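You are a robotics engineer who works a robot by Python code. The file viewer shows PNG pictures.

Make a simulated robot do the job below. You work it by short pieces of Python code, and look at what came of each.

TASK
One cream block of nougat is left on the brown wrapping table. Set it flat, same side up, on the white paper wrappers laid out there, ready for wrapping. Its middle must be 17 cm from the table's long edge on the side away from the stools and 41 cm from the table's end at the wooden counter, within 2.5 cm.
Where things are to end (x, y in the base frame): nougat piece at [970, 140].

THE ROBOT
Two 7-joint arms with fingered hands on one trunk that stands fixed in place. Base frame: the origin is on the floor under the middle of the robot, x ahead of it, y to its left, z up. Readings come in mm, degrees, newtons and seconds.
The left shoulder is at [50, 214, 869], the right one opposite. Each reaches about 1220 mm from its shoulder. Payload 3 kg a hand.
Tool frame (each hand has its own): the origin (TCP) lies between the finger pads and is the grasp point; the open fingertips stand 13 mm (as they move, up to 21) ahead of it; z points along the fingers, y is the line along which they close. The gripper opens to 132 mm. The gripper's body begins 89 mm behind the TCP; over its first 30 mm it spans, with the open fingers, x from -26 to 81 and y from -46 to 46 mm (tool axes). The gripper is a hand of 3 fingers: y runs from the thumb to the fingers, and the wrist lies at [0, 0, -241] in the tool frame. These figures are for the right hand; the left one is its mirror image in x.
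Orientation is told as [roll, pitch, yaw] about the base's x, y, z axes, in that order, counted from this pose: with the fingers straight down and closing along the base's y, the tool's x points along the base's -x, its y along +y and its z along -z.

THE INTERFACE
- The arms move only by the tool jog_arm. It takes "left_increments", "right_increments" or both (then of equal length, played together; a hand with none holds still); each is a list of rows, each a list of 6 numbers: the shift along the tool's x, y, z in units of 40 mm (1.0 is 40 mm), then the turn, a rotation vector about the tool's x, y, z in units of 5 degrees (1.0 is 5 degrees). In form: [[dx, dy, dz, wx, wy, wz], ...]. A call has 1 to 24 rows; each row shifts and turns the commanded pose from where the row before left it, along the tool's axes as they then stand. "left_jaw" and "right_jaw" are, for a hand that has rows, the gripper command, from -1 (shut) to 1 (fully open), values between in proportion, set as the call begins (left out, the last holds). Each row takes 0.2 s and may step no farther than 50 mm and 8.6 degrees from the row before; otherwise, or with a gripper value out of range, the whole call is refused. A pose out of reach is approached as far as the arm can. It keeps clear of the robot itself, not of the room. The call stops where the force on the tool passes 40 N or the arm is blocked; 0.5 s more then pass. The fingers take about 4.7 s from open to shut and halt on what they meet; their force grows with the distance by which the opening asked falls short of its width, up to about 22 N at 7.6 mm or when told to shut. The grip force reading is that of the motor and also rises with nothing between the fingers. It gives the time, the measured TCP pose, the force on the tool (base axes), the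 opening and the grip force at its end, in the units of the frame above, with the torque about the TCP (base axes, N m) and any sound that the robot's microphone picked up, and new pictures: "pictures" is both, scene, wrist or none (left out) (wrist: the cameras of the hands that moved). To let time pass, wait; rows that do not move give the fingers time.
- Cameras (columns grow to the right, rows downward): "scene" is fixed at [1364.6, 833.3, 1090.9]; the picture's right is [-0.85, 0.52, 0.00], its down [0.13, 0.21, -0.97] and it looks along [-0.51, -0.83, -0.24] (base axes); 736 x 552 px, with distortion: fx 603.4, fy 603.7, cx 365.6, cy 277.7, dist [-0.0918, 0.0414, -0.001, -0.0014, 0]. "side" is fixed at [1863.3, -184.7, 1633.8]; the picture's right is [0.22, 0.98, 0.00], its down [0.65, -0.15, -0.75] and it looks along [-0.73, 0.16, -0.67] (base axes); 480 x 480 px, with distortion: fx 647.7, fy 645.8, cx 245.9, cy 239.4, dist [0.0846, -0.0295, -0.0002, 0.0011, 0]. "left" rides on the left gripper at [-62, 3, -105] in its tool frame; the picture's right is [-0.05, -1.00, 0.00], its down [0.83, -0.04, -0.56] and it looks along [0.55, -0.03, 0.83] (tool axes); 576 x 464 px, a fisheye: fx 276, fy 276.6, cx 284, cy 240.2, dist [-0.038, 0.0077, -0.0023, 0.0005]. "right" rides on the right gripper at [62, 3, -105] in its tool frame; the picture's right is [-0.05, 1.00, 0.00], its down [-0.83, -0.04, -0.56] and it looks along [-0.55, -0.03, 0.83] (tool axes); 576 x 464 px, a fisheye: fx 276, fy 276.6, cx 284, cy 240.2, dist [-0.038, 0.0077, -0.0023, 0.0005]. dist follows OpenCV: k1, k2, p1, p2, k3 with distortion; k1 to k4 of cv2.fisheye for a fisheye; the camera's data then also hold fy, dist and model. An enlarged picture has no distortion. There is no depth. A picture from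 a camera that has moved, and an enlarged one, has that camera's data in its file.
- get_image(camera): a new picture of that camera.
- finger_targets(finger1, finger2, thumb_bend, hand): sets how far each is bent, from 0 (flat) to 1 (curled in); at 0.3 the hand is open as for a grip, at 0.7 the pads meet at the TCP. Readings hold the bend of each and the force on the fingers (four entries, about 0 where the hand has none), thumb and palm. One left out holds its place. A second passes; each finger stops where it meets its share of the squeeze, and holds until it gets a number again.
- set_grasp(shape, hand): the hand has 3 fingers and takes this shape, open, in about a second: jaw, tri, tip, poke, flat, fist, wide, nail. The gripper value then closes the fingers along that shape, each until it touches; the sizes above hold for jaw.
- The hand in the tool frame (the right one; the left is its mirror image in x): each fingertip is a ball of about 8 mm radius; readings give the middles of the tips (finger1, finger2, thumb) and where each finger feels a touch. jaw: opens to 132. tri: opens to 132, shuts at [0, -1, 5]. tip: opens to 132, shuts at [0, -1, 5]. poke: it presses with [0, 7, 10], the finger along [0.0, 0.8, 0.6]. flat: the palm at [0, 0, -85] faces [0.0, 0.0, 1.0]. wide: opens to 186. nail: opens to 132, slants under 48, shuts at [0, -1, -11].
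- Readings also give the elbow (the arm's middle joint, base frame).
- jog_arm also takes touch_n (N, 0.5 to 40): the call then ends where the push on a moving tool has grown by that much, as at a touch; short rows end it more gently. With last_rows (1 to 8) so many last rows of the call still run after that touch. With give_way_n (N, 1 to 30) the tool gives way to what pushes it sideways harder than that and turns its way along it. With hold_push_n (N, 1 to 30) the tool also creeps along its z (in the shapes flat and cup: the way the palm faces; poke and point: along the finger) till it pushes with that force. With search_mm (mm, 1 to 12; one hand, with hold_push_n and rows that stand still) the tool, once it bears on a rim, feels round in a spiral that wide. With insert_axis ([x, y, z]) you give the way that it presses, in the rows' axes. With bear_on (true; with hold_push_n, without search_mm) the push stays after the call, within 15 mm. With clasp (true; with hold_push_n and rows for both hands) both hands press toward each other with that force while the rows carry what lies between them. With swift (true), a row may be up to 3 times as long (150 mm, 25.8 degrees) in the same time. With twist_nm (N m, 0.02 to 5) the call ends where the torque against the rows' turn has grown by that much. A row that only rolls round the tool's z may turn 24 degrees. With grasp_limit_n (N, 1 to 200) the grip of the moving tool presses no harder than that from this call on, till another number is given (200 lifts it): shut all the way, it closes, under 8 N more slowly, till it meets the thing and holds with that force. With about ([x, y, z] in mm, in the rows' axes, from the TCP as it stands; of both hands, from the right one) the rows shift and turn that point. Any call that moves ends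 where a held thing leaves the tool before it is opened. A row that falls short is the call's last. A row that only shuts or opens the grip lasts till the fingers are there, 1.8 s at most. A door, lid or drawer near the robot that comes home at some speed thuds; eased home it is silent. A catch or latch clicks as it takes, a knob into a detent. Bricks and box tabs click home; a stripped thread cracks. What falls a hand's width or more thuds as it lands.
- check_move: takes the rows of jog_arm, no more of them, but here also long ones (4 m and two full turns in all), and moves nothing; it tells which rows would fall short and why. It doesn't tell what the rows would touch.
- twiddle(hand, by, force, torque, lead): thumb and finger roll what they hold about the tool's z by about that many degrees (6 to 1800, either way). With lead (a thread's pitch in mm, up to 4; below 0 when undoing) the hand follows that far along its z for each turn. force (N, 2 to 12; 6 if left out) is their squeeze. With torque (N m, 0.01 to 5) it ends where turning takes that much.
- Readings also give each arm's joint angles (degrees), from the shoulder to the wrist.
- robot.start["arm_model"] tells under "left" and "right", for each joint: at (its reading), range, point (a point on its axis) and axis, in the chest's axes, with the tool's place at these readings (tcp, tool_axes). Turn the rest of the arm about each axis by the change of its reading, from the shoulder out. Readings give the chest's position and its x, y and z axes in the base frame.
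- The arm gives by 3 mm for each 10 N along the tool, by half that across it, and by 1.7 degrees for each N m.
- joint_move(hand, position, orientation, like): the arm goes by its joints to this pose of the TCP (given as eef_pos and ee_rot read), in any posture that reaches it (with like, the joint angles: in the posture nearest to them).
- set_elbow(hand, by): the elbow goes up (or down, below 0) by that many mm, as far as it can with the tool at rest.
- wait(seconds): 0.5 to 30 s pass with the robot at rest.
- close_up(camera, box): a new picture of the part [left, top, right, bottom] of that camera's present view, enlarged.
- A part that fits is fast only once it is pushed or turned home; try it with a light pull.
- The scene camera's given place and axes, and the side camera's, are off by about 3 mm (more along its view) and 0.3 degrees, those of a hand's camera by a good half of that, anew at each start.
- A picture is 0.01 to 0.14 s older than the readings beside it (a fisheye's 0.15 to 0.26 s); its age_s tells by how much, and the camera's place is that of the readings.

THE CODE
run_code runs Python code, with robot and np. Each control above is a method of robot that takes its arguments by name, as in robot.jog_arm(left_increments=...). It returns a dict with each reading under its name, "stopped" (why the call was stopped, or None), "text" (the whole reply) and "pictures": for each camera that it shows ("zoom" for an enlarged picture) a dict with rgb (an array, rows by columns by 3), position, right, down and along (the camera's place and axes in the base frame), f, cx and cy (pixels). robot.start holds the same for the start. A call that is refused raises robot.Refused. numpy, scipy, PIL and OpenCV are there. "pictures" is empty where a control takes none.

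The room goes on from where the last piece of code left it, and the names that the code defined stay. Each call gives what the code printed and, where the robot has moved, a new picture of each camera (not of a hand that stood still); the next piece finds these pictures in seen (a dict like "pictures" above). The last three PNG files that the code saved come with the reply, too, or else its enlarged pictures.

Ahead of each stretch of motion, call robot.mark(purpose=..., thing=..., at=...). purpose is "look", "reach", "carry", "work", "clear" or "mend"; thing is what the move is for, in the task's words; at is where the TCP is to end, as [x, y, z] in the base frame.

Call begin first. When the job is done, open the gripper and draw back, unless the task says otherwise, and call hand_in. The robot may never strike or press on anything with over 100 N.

Request:
begin()

```text
The code runs in /workdir/runs/start0.
time_s: 0.0
left_eef_pos: [630.7, 327.1, 926.5]
left_ee_rot: [0.0, 0.0, 3.0]
left_wrist_force: [-0.9, -0.1, 0.7]
left_torque: [-0.03, 0.0, -0.04]
left_opening: 131.9
left_finger_force: 0.0
left_shape: jaw
left_bend: [0.3, 0.3, 0.3]
left_finger forces: [0.1, 0.0, 0.1, 0.0, 0.0, 0.0]
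left_fingertips: [[-11.8, 72.9, 5.1], [11.9, 74.1, 5.2], [-0.5, -75.2, 3.9]]
left_joint angles: [11.7, 11.3, -0.7, 19.8, 1.2, 22.3, 81.6]
left_elbow: [426.9, 284.5, 1349.1]
right_eef_pos: [605.3, -173.8, 973.4]
right_ee_rot: [0.0, 0.0, 3.0]
right_wrist_force: [0.1, 0.6, 0.4]
right_torque: [0.01, -0.03, 0.01]
right_opening: 131.7
right_finger_force: 0.1
right_shape: jaw
right_bend: [0.3, 0.3, 0.3]
right_finger forces: [0.1, 0.1, 0.0, 0.0, 0.1, 0.0]
right_fingertips: [[12.2, 74.1, 4.6], [-11.2, 75.0, 5.6], [-0.3, -75.4, 4.0]]
right_joint angles: [-7.6, 8.9, 3.2, 20.7, -6.2, 23.5, -86.2]
right_elbow: [390.5, -200.0, 1383.0]
chest position: [0.5, -0.6, 954.7]
chest axes: [[1.0, 0.0, 0.0], [0.0, 1.0, 0.0], [0.0, 0.0, 1.0]]
at 0 s; pictures: scene, right, left, side
```

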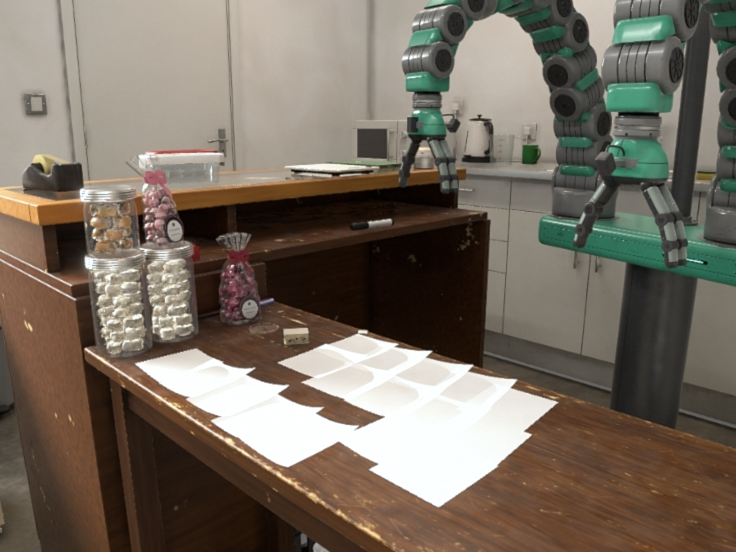

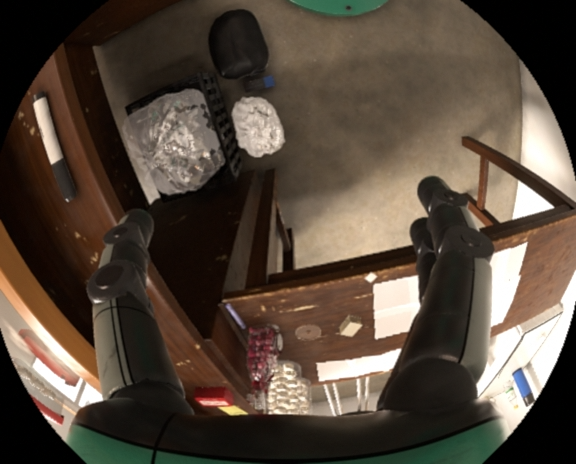

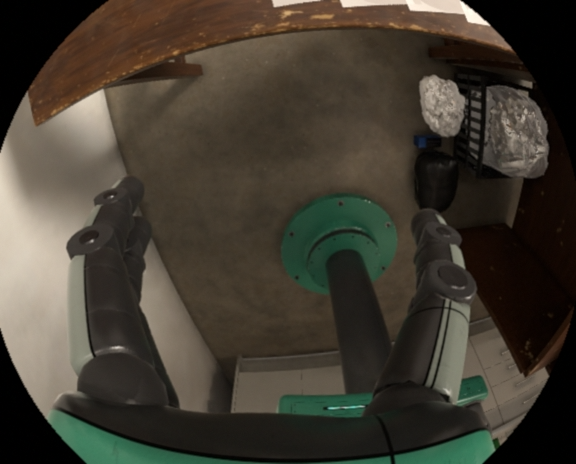

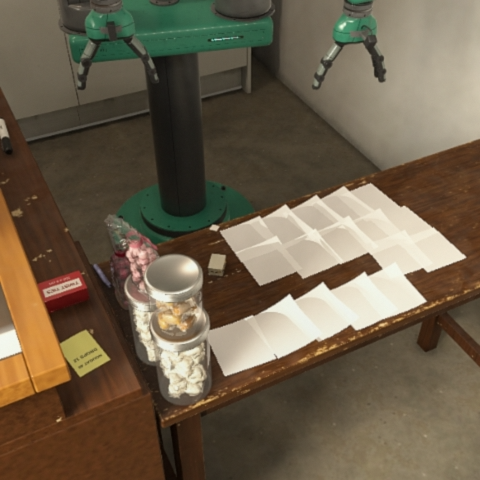

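```python
from PIL import Image
P=robot.start['pictures']
for k,v in P.items(): print(k,{a:b for a,b in v.items() if a!='rgb'})
z1=robot.close_up(camera='scene',box=[250,300,346,372])['pictures']['zoom']
z2=robot.close_up(camera='side',box=[177,225,257,305])['pictures']['zoom']
z3=robot.close_up(camera='right',box=[310,295,390,355])['pictures']['zoom']
for z in (z1,z2,z3): print({a:b for a,b in z.items() if a!='rgb'}, z['rgb'].shape)
print(robot.start['arm_model'])
```

```text
scene {'position': array([1364.6,  833.3, 1090.9]), 'right': array([-0.8528,  0.5223,  0.    ]), 'down': array([ 0.127 ,  0.2074, -0.97  ]), 'along': array([-0.5066, -0.8272, -0.2432]), 'f': 603.4, 'cx': 365.6, 'cy': 277.7, 'fy': 603.7, 'dist': array([-0.0918,  0.0414, -0.001 , -0.0014,  0.    ]), 'model': 'radial', 'age_s': 0.076}
right {'position': array([ 544.5, -172.7, 1078.1]), 'right': array([ 5.e-04,  1.e+00, -0.e+00]), 'down': array([ 8.316e-01, -4.000e-04,  5.554e-01]), 'along': array([ 5.554e-01, -3.000e-04, -8.316e-01]), 'f': 276.0, 'cx': 284.0, 'cy': 240.2, 'fy': 276.6, 'dist': array([-0.038 ,  0.0077, -0.0023,  0.0005]), 'model': 'fisheye', 'age_s': 0.209}
left {'position': array([ 691.8,  332.9, 1030.8]), 'right': array([ 1.046e-01, -9.945e-01, -2.000e-04]), 'down': array([-0.8266, -0.0871,  0.5561]), 'along': array([-0.553 , -0.0581, -0.8312]), 'f': 276.0, 'cx': 284.0, 'cy': 240.2, 'fy': 276.6, 'dist': array([-0.038 ,  0.0077, -0.0023,  0.0005]), 'model': 'fisheye', 'age_s': 0.215}
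side {'position': array([1863.3, -184.7, 1633.8]), 'right': array([0.2182, 0.9759, 0.    ]), 'down': array([ 0.6504, -0.1454, -0.7455]), 'along': array([-0.7275,  0.1627, -0.6665]), 'f': 647.7, 'cx': 245.9, 'cy': 239.4, 'fy': 645.8, 'dist': array([ 0.0846, -0.0295, -0.0002,  0.0011,  0.    ]), 'model': 'radial', 'age_s': 0.087}
{'position': array([1364.6,  833.3, 1090.9]), 'right': array([-0.8528,  0.5223,  0.    ]), 'down': array([ 0.127 ,  0.2074, -0.97  ]), 'along': array([-0.5066, -0.8272, -0.2432]), 'f': 4583.0, 'cx': 883.4, 'cy': -169.4, 'age_s': 0.076} (550, 736, 3)
{'position': array([1863.3, -184.7, 1633.8]), 'right': array([0.2182, 0.9759, 0.    ]), 'down': array([ 0.6504, -0.1454, -0.7455]), 'along': array([-0.7275,  0.1627, -0.6665]), 'f': 3877.8, 'cx': 412.6, 'cy': 86.5, 'age_s': 0.087} (480, 480, 3)
{'position': array([ 544.5, -172.7, 1078.1]), 'right': array([ 5.e-04,  1.e+00, -0.e+00]), 'down': array([ 8.316e-01, -4.000e-04,  5.554e-01]), 'along': array([ 5.554e-01, -3.000e-04, -8.316e-01]), 'f': 1685.9, 'cx': -162.0, 'cy': -280.8, 'age_s': 0.209} (576, 576, 3)
{'left': {'at': [11.71, 11.32, -0.66, 19.79, 1.19, 22.3, 81.61], 'range': [[-141.0, 141.0], [-24.0, 37.0], [-36.0, 36.0], [-17.0, 37.0], [-164.0, 164.0], [-39.0, 39.0], [-172.0, 172.0]], 'point': [[50.0, 213.7, -85.0], [93.1, 222.7, 144.2], [176.1, 239.0, 269.9], [423.7, 284.6, 394.6], [492.0, 298.4, 364.8], [631.3, 326.6, 215.1], [631.3, 326.6, 155.1]], 'axis': [[0.0, 0.0, 1.0], [-0.6088, 2.9376, 0.0], [-1.6246, -0.3367, 1.1169], [-0.7611, 3.9262, 0.0764], [-0.9014, -0.1824, 0.3926], [-0.595, 2.9404, -0.0001], [0.0001, 0.0, 1.0]], 'slides': [False, False, False, False, False, False, False], 'tcp': [631.2, 326.5, -26.3], 'tool_axes': [[-0.9986, -0.0532, 0.0001], [-0.0532, 0.9986, 0.0], [-0.0001, 0.0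, -1.0]]}, 'right': {'at': [-7.64, 8.87, 3.25, 20.74, -6.15, 23.47, -86.24], 'range': [[-141.0, 141.0], [-24.0, 37.0], [-36.0, 36.0], [-17.0, 37.0], [-164.0, 164.0], [-39.0, 39.0], [-172.0, 172.0]], 'point': [[50.0, -213.8, -85.0], [84.5, -209.1, 147.0], [152.2, -204.4, 282.4], [388.7, -199.9, 429.9], [459.6, -191.4, 404.5], [605.7, -174.0, 261.3], [605.7, -174.0, 201.3]], 'axis': [[0.0, 0.0, -1.0], [-0.399, 2.9733, 0.0], [1.7723, 0.2378, -0.8958], [-0.3278, 3.966, 0.4045], [0.9355, 0.1115, -0.3354], [-0.355, 2.9789, 0.0004], [-0.0002, 0.0001, -1.0]], 'slides': [False, False, False, False, False, False, False], 'tcp': [605.7, -174.0, 20.0], 'tool_axes': [[-0.9986, -0.053, 0.0002], [-0.053, 0.9986, 0.0001], [-0.0002, 0.0001, -1.0]]}}
at 0 s; pictures: 002_zoom.png, 003_zoom.png, 004_zoom.png
```

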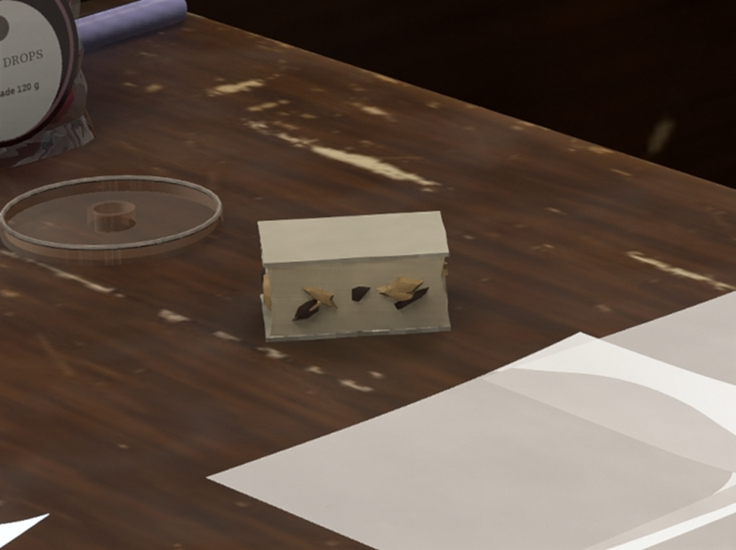

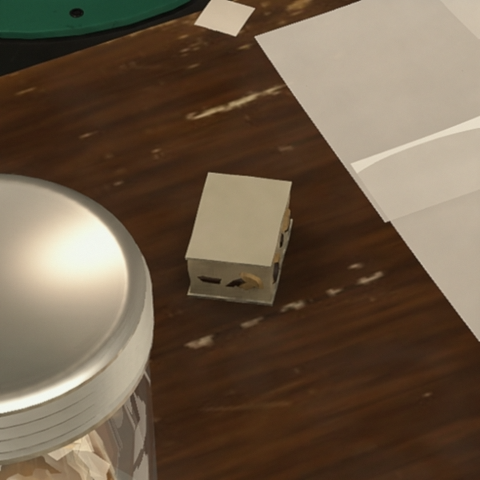

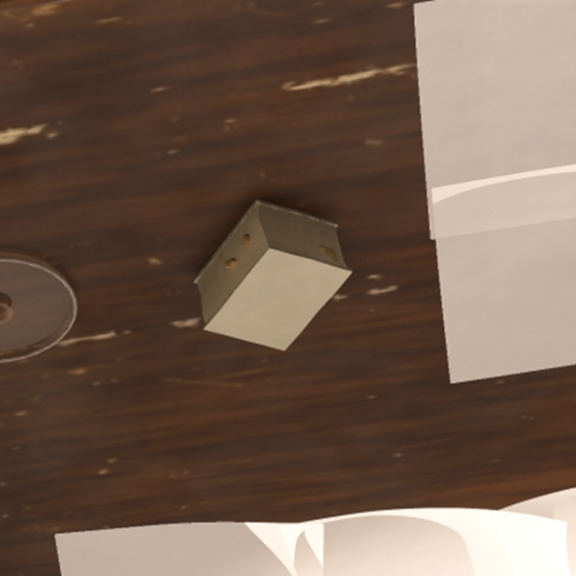

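```python
import cv2
def ray(c,uv):
    u,v=uv
    K=np.array([[c['f'],0,c['cx']],[0,c.get('fy',c['f']),c['cy']],[0,0,1]])
    if 'dist' in c and c.get('model')=='fisheye':
        n=cv2.fisheye.undistortPoints(np.array([[[u,v]]],float),K,np.array(c['dist']))[0,0]
    elif 'dist' in c:
        n=cv2.undistortPoints(np.array([[[u,v]]],float),K,np.array(c['dist']))[0,0]
    else: n=[(u-c['cx'])/c['f'],(v-c['cy'])/c['f']]
    d=c['along']+n[0]*c['right']+n[1]*c['down']
    return np.array(c['position']),d/np.linalg.norm(d)
def tri(obs):
    A=np.zeros((3,3));b=np.zeros(3);R=[]
    for c,uv in obs:
        o,d=ray(c,uv);M=np.eye(3)-np.outer(d,d);A+=M;b+=M@o;R.append((o,M))
    p=np.linalg.solve(A,b)
    return p,[round(float(np.linalg.norm(M@(p-o))),1) for o,M in R]
def onz(c,uv,z):
    o,d=ray(c,uv);return o+d*(z-o[2])/d[2]
def proj(c,p):
    q=np.array(p,float)-c['position'];x=np.array([q@c['right'],q@c['down'],q@c['along']])
    K=np.array([[c['f'],0,c['cx']],[0,c.get('fy',c['f']),c['cy']],[0,0,1]])
    if c.get('model')=='fisheye':
        return cv2.fisheye.projectPoints(x.reshape(1,1,3),np.zeros(3),np.zeros(3),K,np.array(c['dist']))[0].ravel()
    return cv2.projectPoints(x.reshape(1,3),np.zeros(3),np.zeros(3),K,np.array(c.get('dist',np.zeros(5))))[0].ravel()
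np.set_printoptions(precision=1,suppress=True)
C=[]
for a,b,c in [((440,211),(209,173),(269,248)),((448,253),(291,182),(351,271)),((263,263),(272,265),(285,350)),((258,222),(186,258),(204,329))]:
    p,e=tri([(z1,a),(z2,b),(z3,c)]);C.append(p);print(p,e,tri([(z1,a),(z2,b)]))
C=np.array(C);print(C.mean(0),[np.linalg.norm(C[i]-C[(i+1)%4]) for i in range(4)])
L=(C[2]-C[1]+C[3]-C[0])/2;S=(C[1]-C[0]+C[2]-C[3])/2
print(np.degrees(np.arctan2(L[1],L[0])),np.degrees(np.arctan2(S[1],S[0])))
print('bottom',tri([(z1,(265,341)),(z2,(272,305))]),tri([(z1,(451,329)),(z2,(293,221)),(z3,(338,225))]))
print('paper',tri([(z1,(207,478)),(z3,(451,382))]),tri([(z2,(255,37)),(z3,(414,4))]))
im=[]
for k in ('scene','side'):
    a=P[k]['rgb'].copy();uv=proj(P[k],[970,140,760]);print(k,uv)
z4=robot.close_up(camera='scene',box=[60,150,360,380])['pictures']['zoom']
z5=robot.close_up(camera='side',box=[70,200,290,440])['pictures']['zoom']
for z in (z4,z5): print({a:b for a,b in z.items() if a!='rgb'}, z['rgb'].shape)
```

```text
[939.8 -48.  760.3] [1.6, 2.4, 1.3] (array([940.4, -46.8, 761.1]), [1.8, 1.8])
[950.2 -22.5 760.1] [1.8, 2.7, 1.4] (array([950.8, -21.3, 761. ]), [2.1, 2.1])
[987.3 -36.3 760.3] [2.0, 2.8, 1.5] (array([988.3, -34.9, 761.5]), [2.1, 2.1])
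[977.3 -62.3 760.1] [1.7, 2.3, 1.2] (array([978.1, -61.1, 761. ]), [1.8, 1.8])
[963.6 -42.3 760.2] [np.float64(27.479225997540265), np.float64(39.62925240947532), np.float64(27.851598204975787), np.float64(40.15446545963519)]
-20.58912458987782 68.2930613367105
bottom (array([988.3, -35.3, 743.5]), [2.1, 2.1]) (array([950.5, -22.1, 742.9]), [1.7, 2.4, 1.3])
paper (array([1030.3,   27.2,  740.6]), [0.0, 0.0]) (array([857.9, -17.5, 746.2]), [1.5, 1.5])
scene [347.5 367.3]
side [307.4 251.1]
{'position': array([1364.6,  833.3, 1090.9]), 'right': array([-0.9,  0.5,  0. ]), 'down': array([ 0.1,  0.2, -1. ]), 'along': array([-0.5, -0.8, -0.2]), 'f': 1411.7, 'cx': 740.0, 'cy': 305.2, 'age_s': 0.076} (550, 736, 3)
{'position': array([1863.3, -184.7, 1633.8]), 'right': array([0.2, 1. , 0. ]), 'down': array([ 0.7, -0.1, -0.7]), 'along': array([-0.7,  0.2, -0.7]), 'f': 1300.6, 'cx': 371.3, 'cy': 79.2, 'age_s': 0.087} (480, 480, 3)
at 0 s; pictures: 005_zoom.png, 006_zoom.png
```

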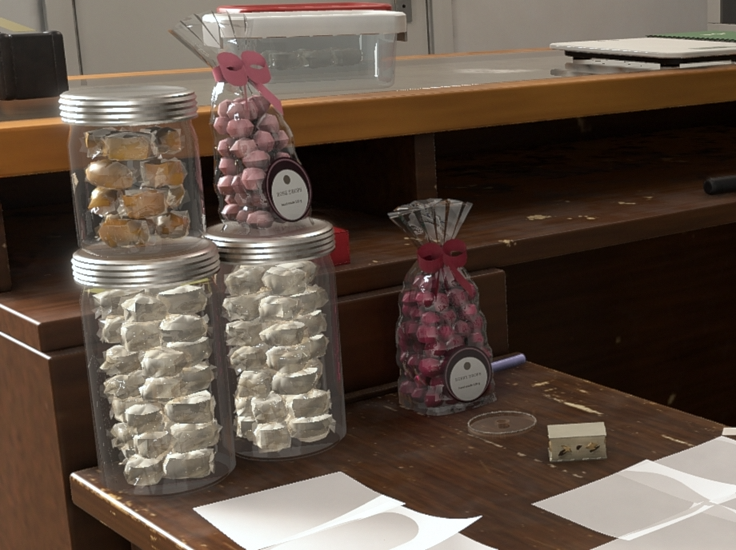

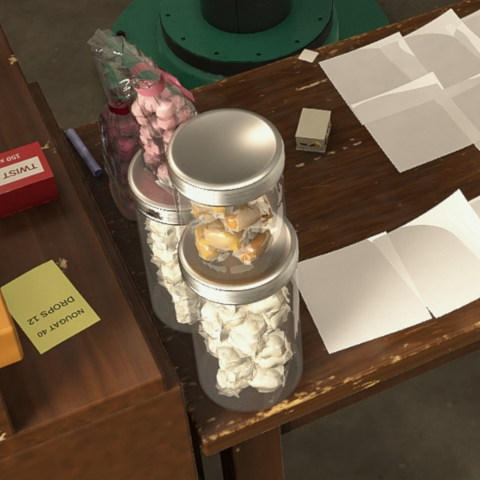

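```python
np.set_printoptions(precision=2,suppress=True)
def projN(c,pts):
    q=pts-c['position'];x=np.stack([q@c['right'],q@c['down'],q@c['along']],-1)
    K=np.array([[c['f'],0,c['cx']],[0,c.get('fy',c['f']),c['cy']],[0,0,1]])
    if c.get('model')=='fisheye':
        return cv2.fisheye.projectPoints(x.reshape(-1,1,3),np.zeros(3),np.zeros(3),K,np.array(c['dist']))[0].reshape(-1,2)
    return cv2.projectPoints(x.reshape(-1,3),np.zeros(3),np.zeros(3),K,np.array(c.get('dist',np.zeros(5))))[0].reshape(-1,2)
def ortho(c,z,xr=(750,1300),yr=(-350,450),s=1.0):
    xs=np.arange(xr[0],xr[1],s);ys=np.arange(yr[0],yr[1],s)
    X,Y=np.meshgrid(xs,ys,indexing='ij')
    uv=projN(c,np.stack([X,Y,np.full_like(X,z)],-1).reshape(-1,3)).reshape(X.shape+(2,)).astype(np.float32)
    im=cv2.remap(c['rgb'],uv[...,0],uv[...,1],cv2.INTER_CUBIC)
    for x in range(800,xr[1],100): cv2.line(im,(0,int((x-xr[0])/s)),(2000,int((x-xr[0])/s)),(0,200,255),1);cv2.putText(im,str(x),(0,int((x-xr[0])/s)),0,.4,(255,255,0))
    for y in range(-300,yr[1],100): cv2.line(im,(int((y-yr[0])/s),0),(int((y-yr[0])/s),2000),(0,200,255),1);cv2.putText(im,str(y),(int((y-yr[0])/s),12),0,.4,(255,255,0))
    cv2.circle(im,(int((140-yr[0])/s),int((970-xr[0])/s)),int(25/s),(255,0,0),1)
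    return im
Image.fromarray(np.vstack([ortho(P['side'],742),ortho(P['scene'],742)])).save('o.png')
z6=robot.close_up(camera='scene',box=[270,320,450,430])['pictures']['zoom']
z7=robot.close_up(camera='side',box=[235,190,375,330])['pictures']['zoom']
for n,z in (('a',z6),('b',z7)):
    a=z['rgb'].copy()
    pts=np.array([[970+25*np.cos(t),140+25*np.sin(t),743] for t in np.linspace(0,6.283,40)])
    cv2.polylines(a,[projN(z,pts).astype(np.int32)],True,(255,0,0),1);Image.fromarray(a).save(n+'.png')
print('spool',onz(z1,(111,212),747),onz(z3,(0,306),747))
print('bag',tri([(z4,(440,252)),(z5,(117,107))]),onz(z4,(445,416),742),onz(z4,(495,403),742),onz(z4,(398,408),742))
print('jartop',tri([(z4,(128,91)),(z5,(225,148))]))
print('bag2 bow',tri([(z4,(243,68)),(z5,(152,84))]))
print('corner',onz(z4,(70,473),742),onz(z5,(206,446),742))
print('edge near robot',onz(z1,(190,14),742),onz(z1,(735,188),742),onz(P['scene'],(735,447),742),onz(z2,(0,75),742),onz(P['side'],(479,140),742))
```

```text
spool [ 990.57 -120.04  747.  ] [ 982.78 -123.08  747.  ]
bag (array([ 999.24, -220.05,  858.46]), [3.3, 3.3]) [1016.69 -171.96  742.  ] [ 971.41 -182.24  742.  ] [1041.36 -210.2   742.  ]
jartop (array([1223.78, -144.39, 1004.49]), [0.2, 0.2])
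bag2 bow (array([1145.62, -186.55, 1009.35]), [4.5, 4.5])
corner [1280.16 -189.01  742.  ] [1281.68 -187.08  742.  ]
edge near robot [ 903.77 -277.57  742.  ] [851.3  -72.68 742.  ] [693.36 545.52 742.  ] [ 852.88 -105.1   742.  ] [656.2  671.93 742.  ]
at 0 s; pictures: o.png, a.png, b.png
```

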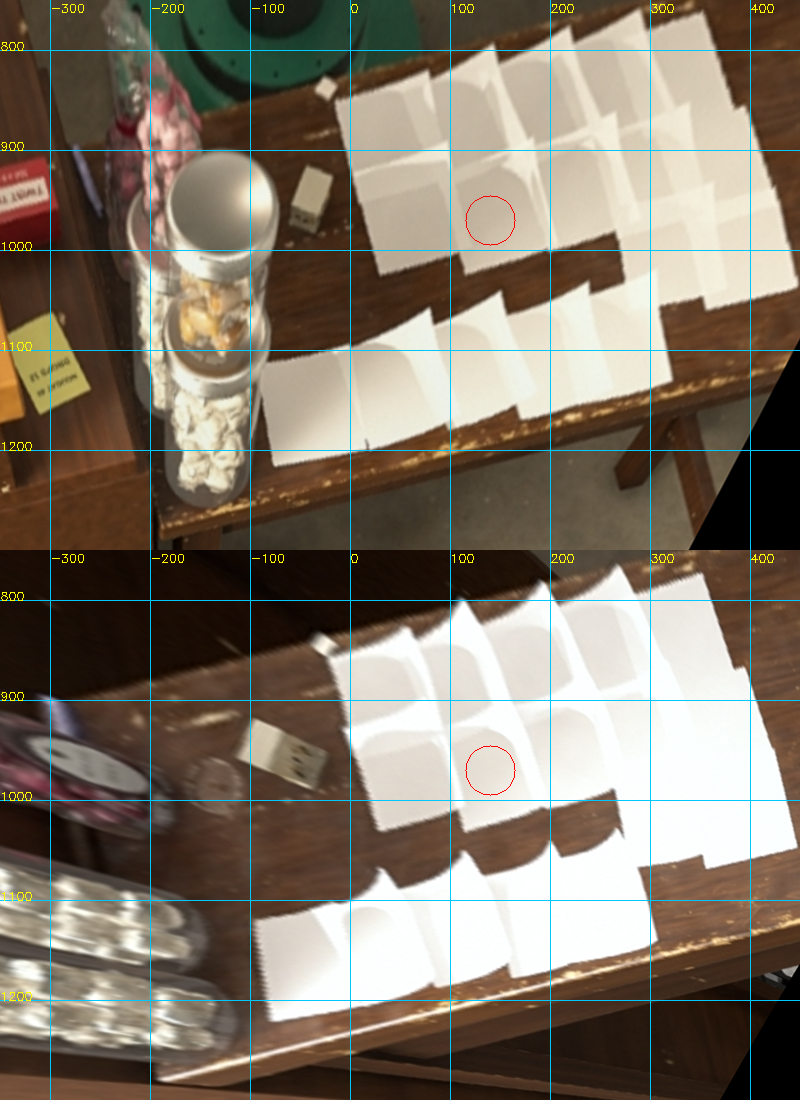

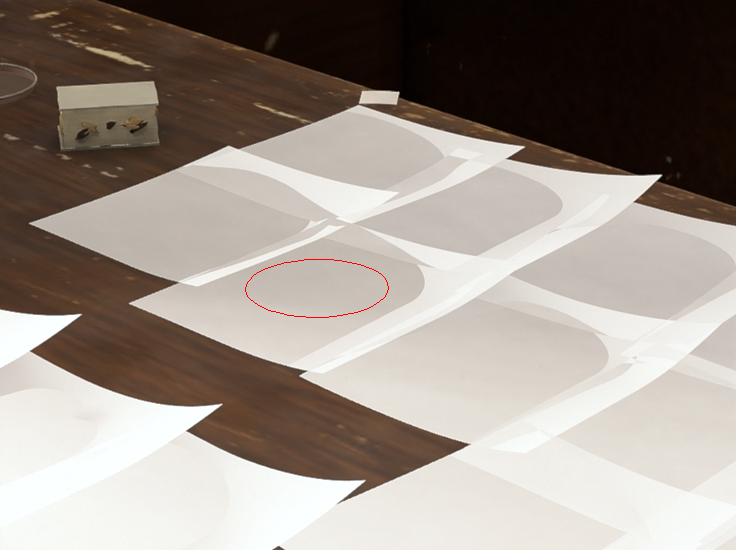

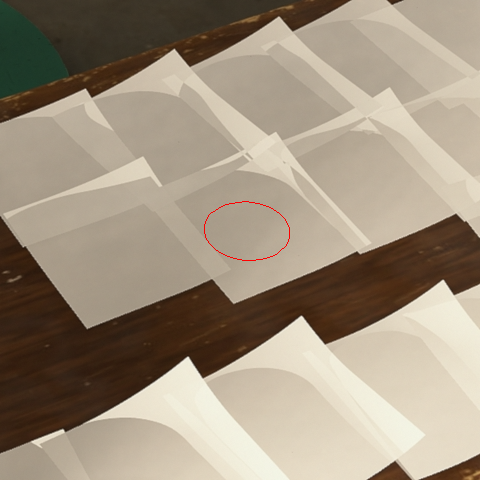

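```python
from scipy.spatial.transform import Rotation as Rot
R0=np.diag([-1.,1,-1])
def RM(rpy): return Rot.from_euler('xyz',rpy,degrees=True).as_matrix()@R0
def rows_from(p0,Ra,poses):
    rows=[];p=np.array(p0,float);R=Ra
    for q,Rq in poses:
        rows.append(list(R.T@(np.array(q)-p)/40)+list(np.degrees(Rot.from_matrix(R.T@Rq).as_rotvec())/5));p=np.array(q,float);R=Rq
    return [[float(x) for x in r] for r in rows]
def line(p0,r0,p1,r1,n,ctrl=None):
    p0=np.array(p0,float);p1=np.array(p1,float);Ra=RM(r0);w=Rot.from_matrix(Ra.T@RM(r1)).as_rotvec();ps=[]
    for i in range(1,n+1):
        t=i/n;s=t*t*(3-2*t)
        pts=[p0]+[np.array(c,float) for c in (ctrl or [])]+[p1]
        while len(pts)>1: pts=[a*(1-s)+b*s for a,b in zip(pts,pts[1:])]
        ps.append((pts[0],Ra@Rot.from_rotvec(w*s).as_matrix()))
    return rows_from(p0,Ra,ps)
s=robot.start
rows=rows_from(s['right_eef_pos'],RM(s['right_ee_rot']),[([964,-42,820],RM([0,0,-21])),([964,-42,763],RM([0,0,-21])),([966,50,830],RM([0,0,-18])),([968,146,763],RM([0,0,-21]))])
print(robot.check_move(right_increments=rows)['text'])
rows=line(s['right_eef_pos'],s['right_ee_rot'],[963.6,-42.3,815],[0,0,-21],18,ctrl=[[940,-45,930]])
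print(robot.check_move(right_increments=rows)['text'])
print(np.linalg.norm(np.array(rows)[:,:3],axis=1)*40)
```

```text
right hand would fall short: row 1, 2, 3, 4 (row 1: joint 6 at its end (1 is at the shoulder); short by 147.0 mm and 9.0 degrees; no clear posture reaches the last pose from here)
right fingertips at the last pose, as now bent (base frame): [[983.0, 219.0, 758.0], [1006.0, 211.0, 758.0], [941.0, 76.0, 759.0]]
right hand would fall short: row 8, 9, 10, 11, 12, 13, 14, 15 (row 8: joint 6 at its end (1 is at the shoulder); short by 9.0 mm and 0.0 degrees; no clear posture reaches the last pose from here; it does with the tool turned by [12.0, -27.0, 0.0] degrees about the base axes)
right fingertips at the last pose, as now bent (base frame): [[979.0, 31.0, 810.0], [1001.0, 23.0, 810.0], [937.0, -112.0, 811.0]]
[ 6.42 17.98 27.35 34.29 38.78 40.92 40.97 39.28 36.26 32.38 28.07 23.75
 19.7  16.05 12.71  9.44  5.97  2.09]
at 0 s; pictures: scene, side
```

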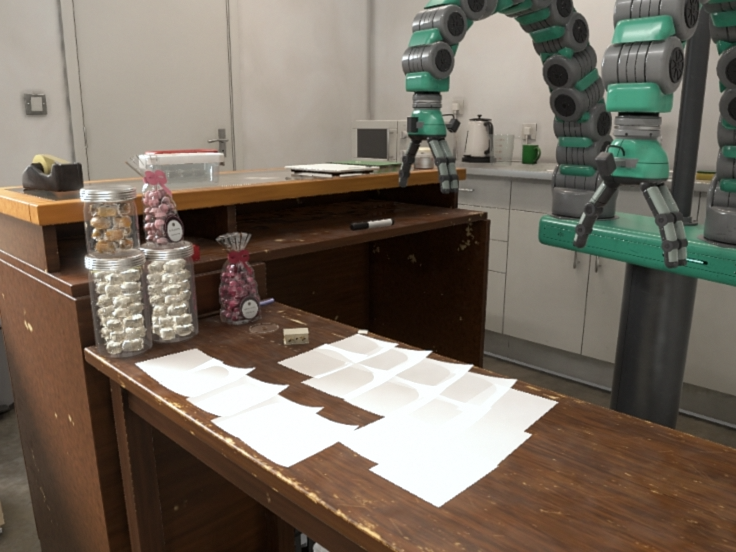

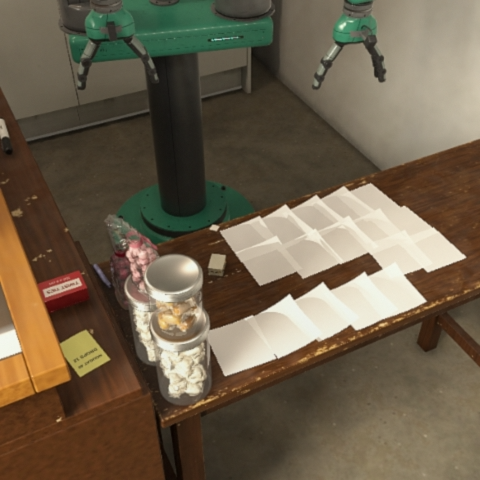

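```python
import re,time
def chk(hand,poses,st=None):
    st=st or s
    rows=rows_from(st[hand+'_eef_pos'],RM(st[hand+'_ee_rot']),[(p,RM(r) if np.ndim(r)==1 else r) for p,r in poses])
    return robot.check_move(**{hand+'_increments':rows})
t=time.time()
for hand in ('right','left'):
  for name,p,yaws in (('pick',[964,-42,762],[-21]),('place',[968,146,762],[-21,0,21])):
    for yaw in yaws:
      for pit in (-10,-15,-20,-25,-30,-35,-40):
        r=chk(hand,[(p,[0,pit,yaw])]);tx=r['text'].split('\n')[0]
        print(hand,name,yaw,pit,tx)
        if 'fall short' not in tx: break
print(time.time()-t,r.keys())
```

```text
t pose from here; it does with the tool turned by [24.0, -9.0, 15.0] degrees about the base axes)
right place -21 -35 right hand would fall short: row 1 (row 1: the arm can't take that pose from this posture; short by 79.0 mm and 6.0 degrees; no clear posture reaches the last pose from here; it does with the tool turned by [4.0, -13.0, 6.0] degrees about the base axes)
right place -21 -40 right hand would fall short: row 1 (row 1: the arm can't take that pose from this posture; short by 61.0 mm and 5.0 degrees; no clear posture reaches the last pose from here; it does with the tool turned by [11.0, -4.0, 10.0] degrees about the base axes)
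right place 0 -10 right hand would fall short: row 1 (row 1: the arm can't take that pose from this posture; short by 175.0 mm and 4.0 degrees; no clear posture reaches the last pose from here)
right place 0 -15 right hand would fall short: row 1 (row 1: the arm can't take that pose from this posture; short by 151.0 mm and 4.0 degrees; no clear posture reaches the last pose from here; it does with the tool turned by [21.0, -21.0, 5.0] degrees about the base axes)
right place 0 -20 right hand would fall short: row 1 (row 1: the arm can't take that pose from this posture; short by 125.0 mm and 5.0 degrees; no clear posture reaches the last pose from here; it does with the tool turned by [20.0, -21.0, 7.0] degrees about the base axes)
right place 0 -25 right hand would fall short: row 1 (row 1: the arm can't take that pose from this posture; short by 95.0 mm and 4.0 degrees; no clear posture reaches the last pose from here; it does with the tool turned by [19.0, -21.0, 9.0] degrees about the base axes)
right place 0 -30 right hand would fall short: row 1 (row 1: the arm can't take that pose from this posture; short by 65.0 mm and 4.0 degrees; no clear posture reaches the last pose from here; it does with the tool turned by [9.0, -11.0, 5.0] degrees about the base axes)
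right place 0 -35 right hand would fall short: row 1 (row 1: the arm can't take that pose from this posture; short by 35.0 mm and 2.0 degrees; no clear posture reaches the last pose from here; it does with the tool turned by [12.0, 0.0, 9.0] degrees about the base axes)
right place 0 -40 right hand would fall short: row 1 (row 1: the arm can't take that pose from this posture; short by 8.0 mm and 1.0 degrees; no clear posture reaches the last pose from here; it does with the tool turned by [11.0, 0.0, 10.0] degrees about the base axes)
right place 21 -10 right hand would fall short: row 1 (row 1: the arm can't take that pose from this posture; short by 173.0 mm and 7.0 degrees; no clear posture reaches the last pose from here; it does with the tool turned by [11.0, -28.0, 0.0] degrees about the base axes)
right place 21 -15 right hand would fall short: row 1 (row 1: the arm can't take that pose from this posture; short by 147.0 mm and 6.0 degrees; no clear posture reaches the last pose from here; it does with the tool turned by [11.0, -28.0, 0.0] degrees about the base axes)
right place 21 -20 right hand would fall short: row 1 (row 1: the arm can't take that pose from this posture; short by 117.0 mm and 6.0 degrees; no clear posture reaches the last pose from here; it does with the tool turned by [26.0, -13.0, 7.0] degrees about the base axes)
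right place 21 -25 right hand would fall short: row 1 (row 1: the arm can't take that pose from this posture; short by 83.0 mm and 5.0 degrees; no clear posture reaches the last pose from here; it does with the tool turned by [5.0, -14.0, 0.0] degrees about the base axes)
right place 21 -30 right hand would fall short: row 1 (row 1: the arm can't take that pose from this posture; short by 49.0 mm and 3.0 degrees; no clear posture reaches the last pose from here; it does with the tool turned by [12.0, -7.0, 5.0] degrees about the base axes)
right place 21 -35 right hand would fall short: row 1 (row 1: the arm can't take that pose from this posture; short by 14.0 mm and 1.0 degrees; no clear posture reaches the last pose from here; it does with the tool turned by [12.0, -7.0, 6.0] degrees about the base axes)
right place 21 -40 every row is in reach
left pick -21 -10 left hand would fall short: row 1 (row 1: the arm can't take that pose from this posture; short by 135.0 mm and 7.0 degrees; no clear posture reaches the last pose from here; it does with the tool turned by [12.0, -27.0, 4.0] degrees about the base axes)
left pick -21 -15 left hand would fall short: row 1 (row 1: the arm can't take that pose from this posture; short by 102.0 mm and 5.0 degrees; no clear posture reaches the last pose from here; it does with the tool turned by [-5.0, -14.0, 0.0] degrees about the base axes)
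left pick -21 -20 left hand would fall short: row 1 (row 1: the arm can't take that pose from this posture; short by 66.0 mm and 4.0 degrees; no clear posture reaches the last pose from here; it does with the tool turned by [6.0, -13.0, 4.0] degrees about the base axes)
left pick -21 -25 left hand would fall short: row 1 (row 1: the arm can't take that pose from this posture; short by 25.0 mm and 2.0 degrees; no clear posture reaches the last pose from here; it does with the tool turned by [5.0, -13.0, 4.0] degrees about the base axes)
left pick -21 -30 every row is in reach
left place -21 -10 left hand would fall short: row 1 (row 1: the arm can't take that pose from this posture; short by 89.0 mm and 6.0 degrees; no clear posture reaches the last pose from here; it does with the tool turned by [6.0, -14.0, 2.0] degrees about the base axes)
left place -21 -15 left hand would fall short: row 1 (row 1: the arm can't take that pose from this posture; short by 59.0 mm and 4.0 degrees; no clear posture reaches the last pose from here; it does with the tool turned by [6.0, -14.0, 3.0] degrees about the base axes)
left place -21 -20 left hand would fall short: row 1 (row 1: the arm can't take that pose from this posture; short by 25.0 mm and 2.0 degrees; no clear posture reaches the last pose from here; it does with the tool turned by [13.0, -5.0, 5.0] degrees about the base axes)
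left place -21 -25 every row is in reach
left place 0 -10 left hand would fall short: row 1 (row 1: the arm can't take that pose from this posture; short by 87.0 mm and 2.0 degrees; no clear posture reaches the last pose from here; it does with the tool turned by [0.0, -15.0, 0.0] degrees about the base axes)
left place 0 -15 left hand would fall short: row 1 (row 1: the arm can't take that pose from this posture; short by 54.0 mm and 2.0 degrees; no clear posture reaches the last pose from here; it does with the tool turned by [10.0, -11.0, 3.0] degrees about the base axes)
left place 0 -20 left hand would fall short: row 1 (row 1: the arm can't take that pose from this posture; short by 18.0 mm and 1.0 degrees; no clear posture reaches the last pose from here; it does with the tool turned by [10.0, -11.0, 4.0] degrees about the base axes)
left place 0 -25 every row is in reach
left place 21 -10 left hand would fall short: row 1 (row 1: the arm can't take that pose from this posture; short by 91.0 mm and 4.0 degrees; no clear posture reaches the last pose from here; it does with the tool turned by [5.0, -14.0, 0.0] degrees about the base axes)
left place 21 -15 left hand would fall short: row 1 (row 1: the arm can't take that pose from this posture; short by 63.0 mm and 4.0 degrees; no clear posture reaches the last pose from here; it does with the tool turned by [5.0, -14.0, 0.0] degrees about the base axes)
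left place 21 -20 left hand would fall short: row 1 (row 1: the arm can't take that pose from this posture; short by 33.0 mm and 2.0 degrees; no clear posture reaches the last pose from here; it does with the tool turned by [-13.0, -5.0, -5.0] degrees about the base axes)
left place 21 -25 every row is in reach
7.459390163421631 dict_keys(['stopped', 'text', 'every row is in reach', 'left fingertips at the last pose, as now bent (base frame)', 'pictures'])
at 0 s; pictures: scene, side
```

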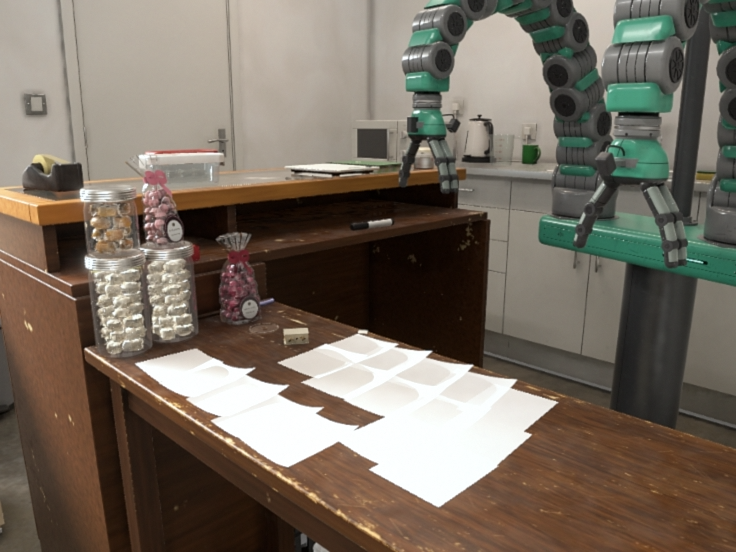

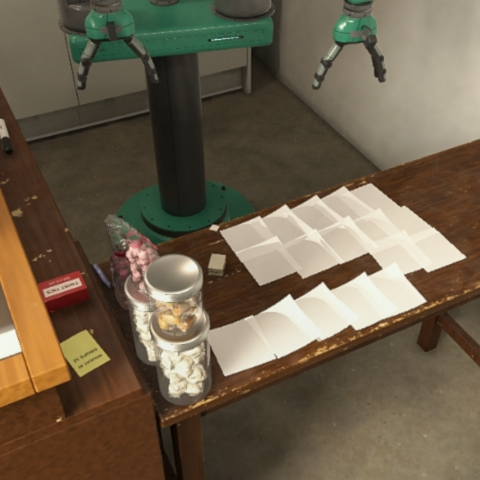

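```python
for roll in (3,6):
  for pit in (-26,-27,-28,-29,-30,-31,-32):
    o=[roll,pit,-21];zt=RM(o)[:,2]
    g=np.array([963.6,-42.3,756])-zt*10
    out=[]
    for p in (g-zt*60,g,g+[6,0,0],g+[0,0,20],g+[-5,50,50]):
        r=chk('left',[(p,o)]);out.append('fall short' not in r['text'])
    print(roll,pit,out)
```

```text
3 -26 [True, False, False, False, True]
3 -27 [True, True, False, True, True]
3 -28 [True, True, True, True, True]
3 -29 [True, True, True, True, True]
3 -30 [True, True, True, True, True]
3 -31 [True, True, True, True, True]
3 -32 [True, True, True, True, True]
6 -26 [True, False, False, False, True]
6 -27 [True, True, False, True, True]
6 -28 [True, True, True, True, True]
6 -29 [True, True, True, True, True]
6 -30 [True, True, True, True, True]
6 -31 [True, True, True, True, True]
6 -32 [True, True, True, True, True]
at 0 s; pictures: scene, side
```

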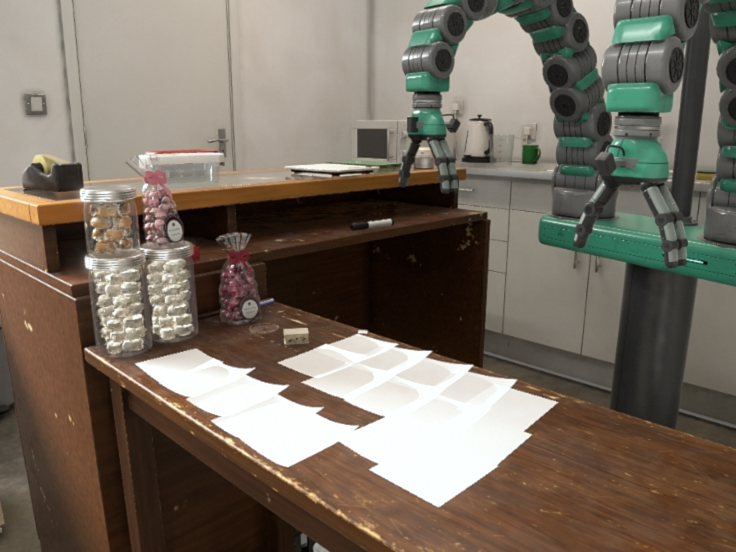

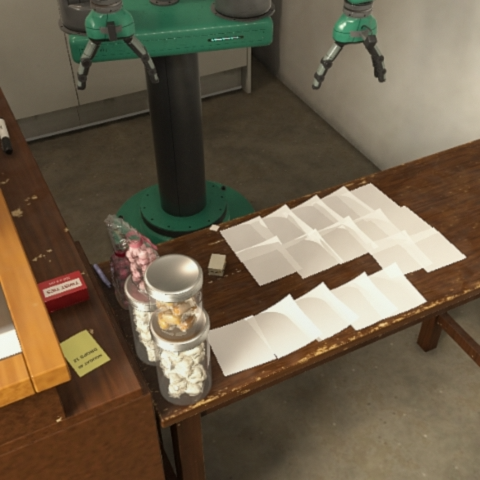

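```python
O=[5,-28.5,-22.5];zt=RM(O)[:,2]
g=np.array([963.6,-42.3,756])-zt*10
pre=g-zt*50
rows=line(s['left_eef_pos'],s['left_ee_rot'],pre,O,20,ctrl=[pre-zt*70])
c=robot.check_move(left_increments=rows)['text'];print(c,pre,np.linalg.norm(np.array(rows)[:,:3],axis=1).max()*40)
if 'fall short' not in c:
    robot.mark(purpose='reach',thing='nougat piece',at=[float(v) for v in g])
    r=robot.jog_arm(left_increments=rows,left_jaw=-0.26,pictures='both');print(r['text'])
```

```text
every row is in reach
left fingertips at the last pose, as now bent (base frame): [[973.0, 28.0, 816.0], [954.0, 36.0, 805.0], [912.0, -107.0, 800.0]] [935.25 -36.22 808.53] 45.72127946903534
time_s: 4.3
left_eef_pos: [935.0, -36.1, 809.9]
left_ee_rot: [5.1, -28.4, -22.3]
left_wrist_force: [0.0, -0.5, 0.2]
left_torque: [-0.04, 0.01, 0.02]
left_opening: 48.3
left_finger_force: 0.1
left_shape: jaw
left_bend: [0.55, 0.55, 0.55]
left_finger forces: [0.0, 0.0, 0.0, 0.1, 0.0, 0.0]
left_fingertips: [[-12.3, 32.3, 5.4], [11.8, 32.1, 5.0], [-0.7, -33.9, 4.7]]
left_joint angles: [-0.5, 26.9, -11.1, 3.2, -2.4, 19.2, 93.1]
left_elbow: [570.7, 79.7, 1111.3]
right_eef_pos: [605.3, -173.7, 973.4]
right_ee_rot: [0.0, 0.0, 3.0]
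right_wrist_force: [0.4, -0.9, 0.4]
right_torque: [0.01, 0.0, -0.04]
right_opening: 131.7
right_finger_force: 0.1
right_shape: jaw
right_bend: [0.3, 0.3, 0.3]
right_finger forces: [0.0, 0.0, 0.1, 0.0, 0.1, 0.0]
right_fingertips: [[12.2, 74.1, 4.6], [-11.2, 75.0, 5.6], [-0.3, -75.4, 4.0]]
right_joint angles: [-7.6, 8.9, 3.3, 20.7, -6.2, 23.5, -86.2]
right_elbow: [390.5, -200.0, 1383.0]
left joints allow a turn about the tool's z of: [260.0, -90.0]
chest position: [0.5, -0.6, 954.7]
chest axes: [[1.0, 0.0, 0.0], [0.0, 1.0, 0.0], [0.0, 0.0, 1.0]]
at 4 s; pictures: scene, left, side
```

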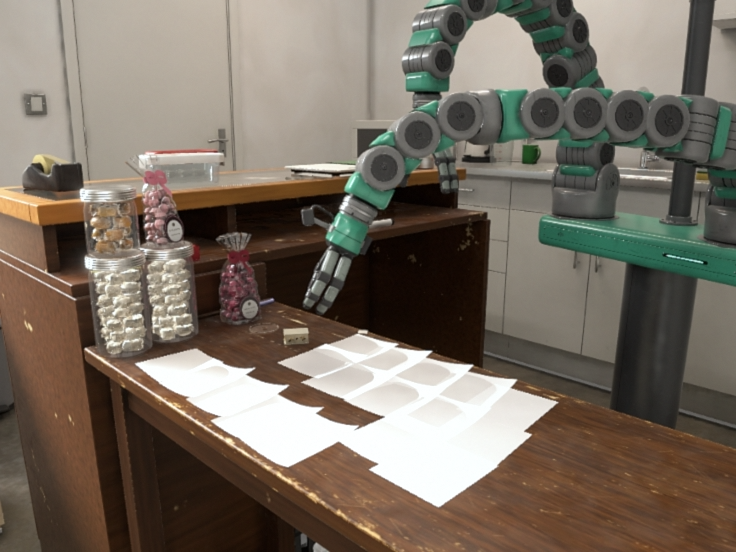

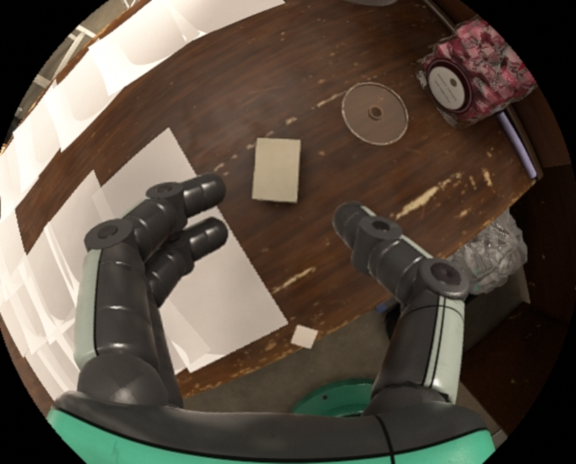

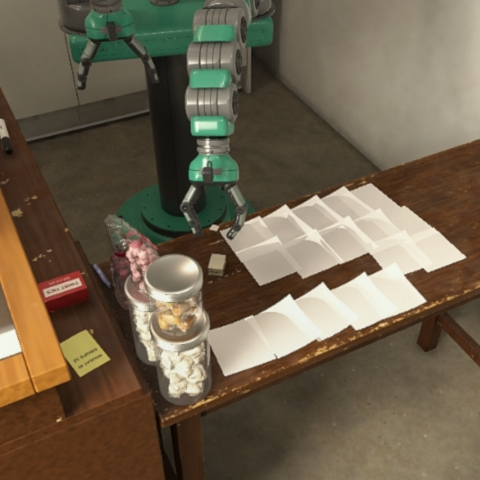

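```python
z8=robot.close_up(camera='left',box=[227,120,327,220])['pictures']['zoom']
z9=robot.close_up(camera='left',box=[120,100,220,200])['pictures']['zoom']
z10=robot.close_up(camera='scene',box=[260,270,380,360])['pictures']['zoom']
L1=robot.get_image(camera='left')['pictures']['left']
print(projN(z8,C))
def tips(r):
    return np.array(r['left_eef_pos'])+np.array(r['left_fingertips'])@RM(r['left_ee_rot']).T
T=tips(r);print(T,projN(z10,T),z10['f'])
print({a:b for a,b in z8.items() if a!='rgb'})
```

```text
[[413.41 516.98]
 [184.8  497.34]
 [199.3  157.34]
 [436.68 171.01]]
[[958.5  -10.45 813.54]
 [938.63  -2.55 802.42]
 [926.3  -68.58 803.46]] [[289.4  207.29]
 [370.95 243.53]
 [302.15 174.38]] 3676.8
{'position': array([935.7, -45.6, 931.6]), 'right': array([-0.3 , -0.95, -0.05]), 'down': array([-0.95,  0.29,  0.09]), 'along': array([-0.07,  0.08, -0.99]), 'f': 1429.0, 'cx': 328.2, 'cy': 680.3, 'age_s': 0.215}
at 4 s; pictures: 130_zoom.png, 131_zoom.png, 132_zoom.png
```

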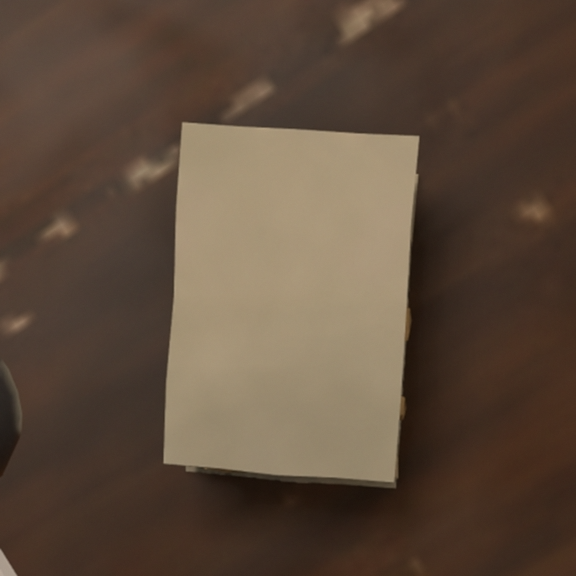

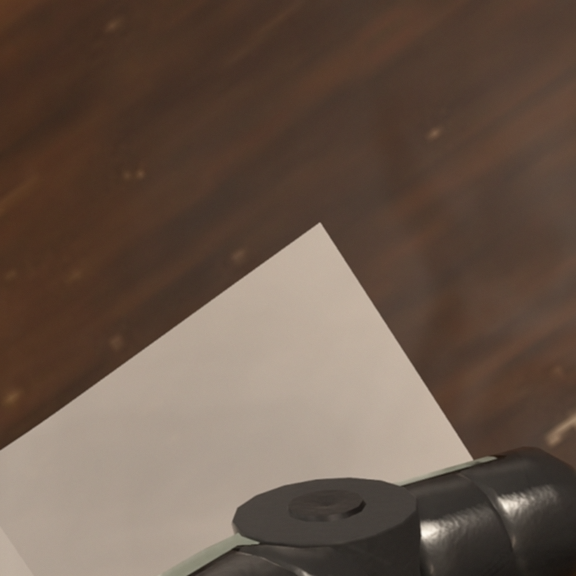

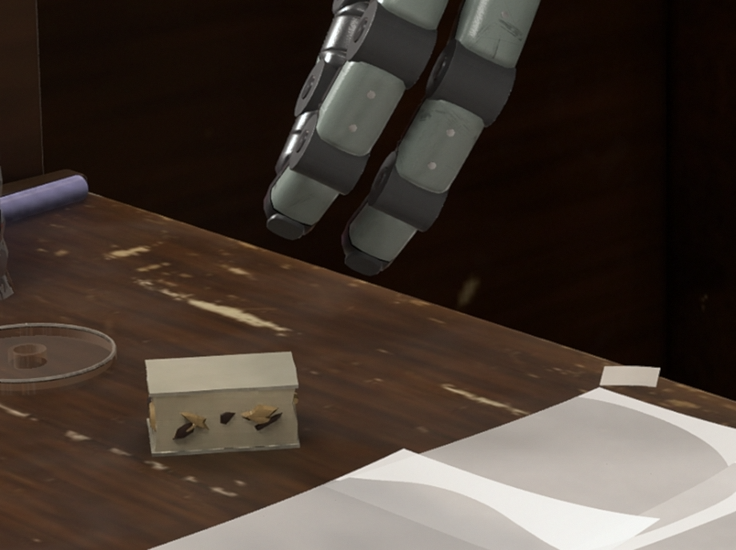

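```python
r=robot.get_image(camera='left') | r if False else r
C2=[]
for a,b,c,d in [((440,211),(209,173),(269,248),(395,482)),((448,253),(291,182),(351,271),(164,463)),((263,263),(272,265),(285,350),(182,123)),((258,222),(186,258),(204,329),(419,136))]:
    p,e=tri([(z1,a),(z8,d)]);C2.append(p);print(p,e,tri([(z1,a),(z2,b),(z3,c),(z8,d)]))
C2=np.array(C2);print(C2.mean(0))
L=(C2[2]-C2[1]+C2[3]-C2[0])/2;print(np.degrees(np.arctan2(L[1],L[0])))
print('paper',tri([(z1,(207,478)),(z9,(320,222))]),'bottom',tri([(z1,(451,330)),(z8,(186,472))]))
a=cv2.resize(L1['rgb'][140:280,160:400],None,fx=4,fy=4,interpolation=cv2.INTER_CUBIC)
for t,uv in zip(T,projN(L1,T)):
    cv2.circle(a,(int((uv[0]-160+.5)*4),int((uv[1]-140+.5)*4)),int(4*276*8/np.linalg.norm(t-L1['position'])),(255,0,0),1)
Image.fromarray(a).save('a.png')
print('table corner',onz(L1,(541,178),741.5),'end',onz(L1,(427,3),741.5),'edge',onz(L1,(185,398),741.5))
```

```text
[943.21 -46.49 760.22] [1.3, 1.3] (array([941.54, -47.42, 760.54]), [0.9, 3.0, 2.2, 2.8])
[953.77 -20.81 759.94] [1.2, 1.2] (array([951.96, -21.93, 760.49]), [1.2, 3.3, 2.4, 2.8])
[990.76 -35.08 760.4 ] [1.0, 1.0] (array([988.87, -35.85, 760.87]), [1.3, 3.2, 2.6, 2.5])
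[980.61 -60.87 760.39] [1.1, 1.1] (array([978.9 , -61.74, 760.55]), [1.0, 2.8, 2.3, 2.6])
[967.09 -40.81 760.24]
-21.059384329938645
paper (array([1032.51,   29.28,  742.08]), [1.2, 1.2]) bottom (array([953.66, -20.7 , 742.23]), [1.3, 1.3])
table corner [ 907.13 -293.    741.5 ] end [1107.29 -238.    741.5 ] edge [811.18  98.87 741.5 ]
at 4 s; pictures: a.png
```

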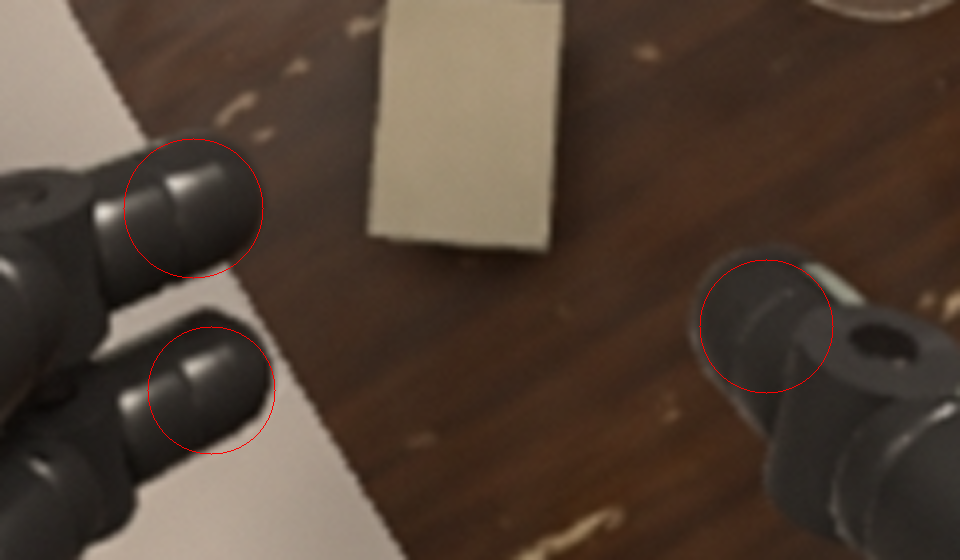

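```python
g=np.array([964.3,-41.0,759.5])
rows=line(r['left_eef_pos'],r['left_ee_rot'],g,r['left_ee_rot'],8)
c=robot.check_move(left_increments=rows)['text'];print(c)
if 'fall short' not in c:
    robot.mark(purpose='reach',thing='nougat piece',at=[float(v) for v in g])
    r=robot.jog_arm(left_increments=rows,touch_n=4,pictures='both')
def show(r): print('\n'.join(l for l in r['text'].split('\n') if not l.startswith(('right_','chest'))),r['stopped'])
show(r);print(tips(r))
za=robot.close_up(camera='scene',box=[250,300,346,372])['pictures']['zoom']
```

```text
every row is in reach
left fingertips at the last pose, as now bent (base frame): [[988.0, -16.0, 763.0], [969.0, -8.0, 752.0], [956.0, -74.0, 753.0]]
time_s: 7.5
left_eef_pos: [965.2, -42.5, 759.5]
left_ee_rot: [4.9, -28.5, -22.3]
left_wrist_force: [-0.1, 0.2, -0.5]
left_torque: [-0.02, 0.0, 0.0]
left_opening: 48.3
left_finger_force: 0.1
left_shape: jaw
left_bend: [0.55, 0.55, 0.55]
left_finger forces: [0.0, 0.0, 0.0, 0.0, 0.0, 0.0]
left_fingertips: [[-12.3, 32.3, 5.4], [11.8, 32.1, 5.0], [-0.7, -33.9, 4.7]]
left_joint angles: [-11.8, 33.2, -3.2, -4.9, -4.2, 23.7, 87.2]
left_elbow: [591.5, 62.4, 1010.0]
left joints allow a turn about the tool's z of: [250.0, -80.0] None
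[[988.74 -16.87 763.07]
 [968.89  -8.98 751.9 ]
 [956.45 -74.98 753.17]]
at 7 s; pictures: scene, left, side, 136_zoom.png
```

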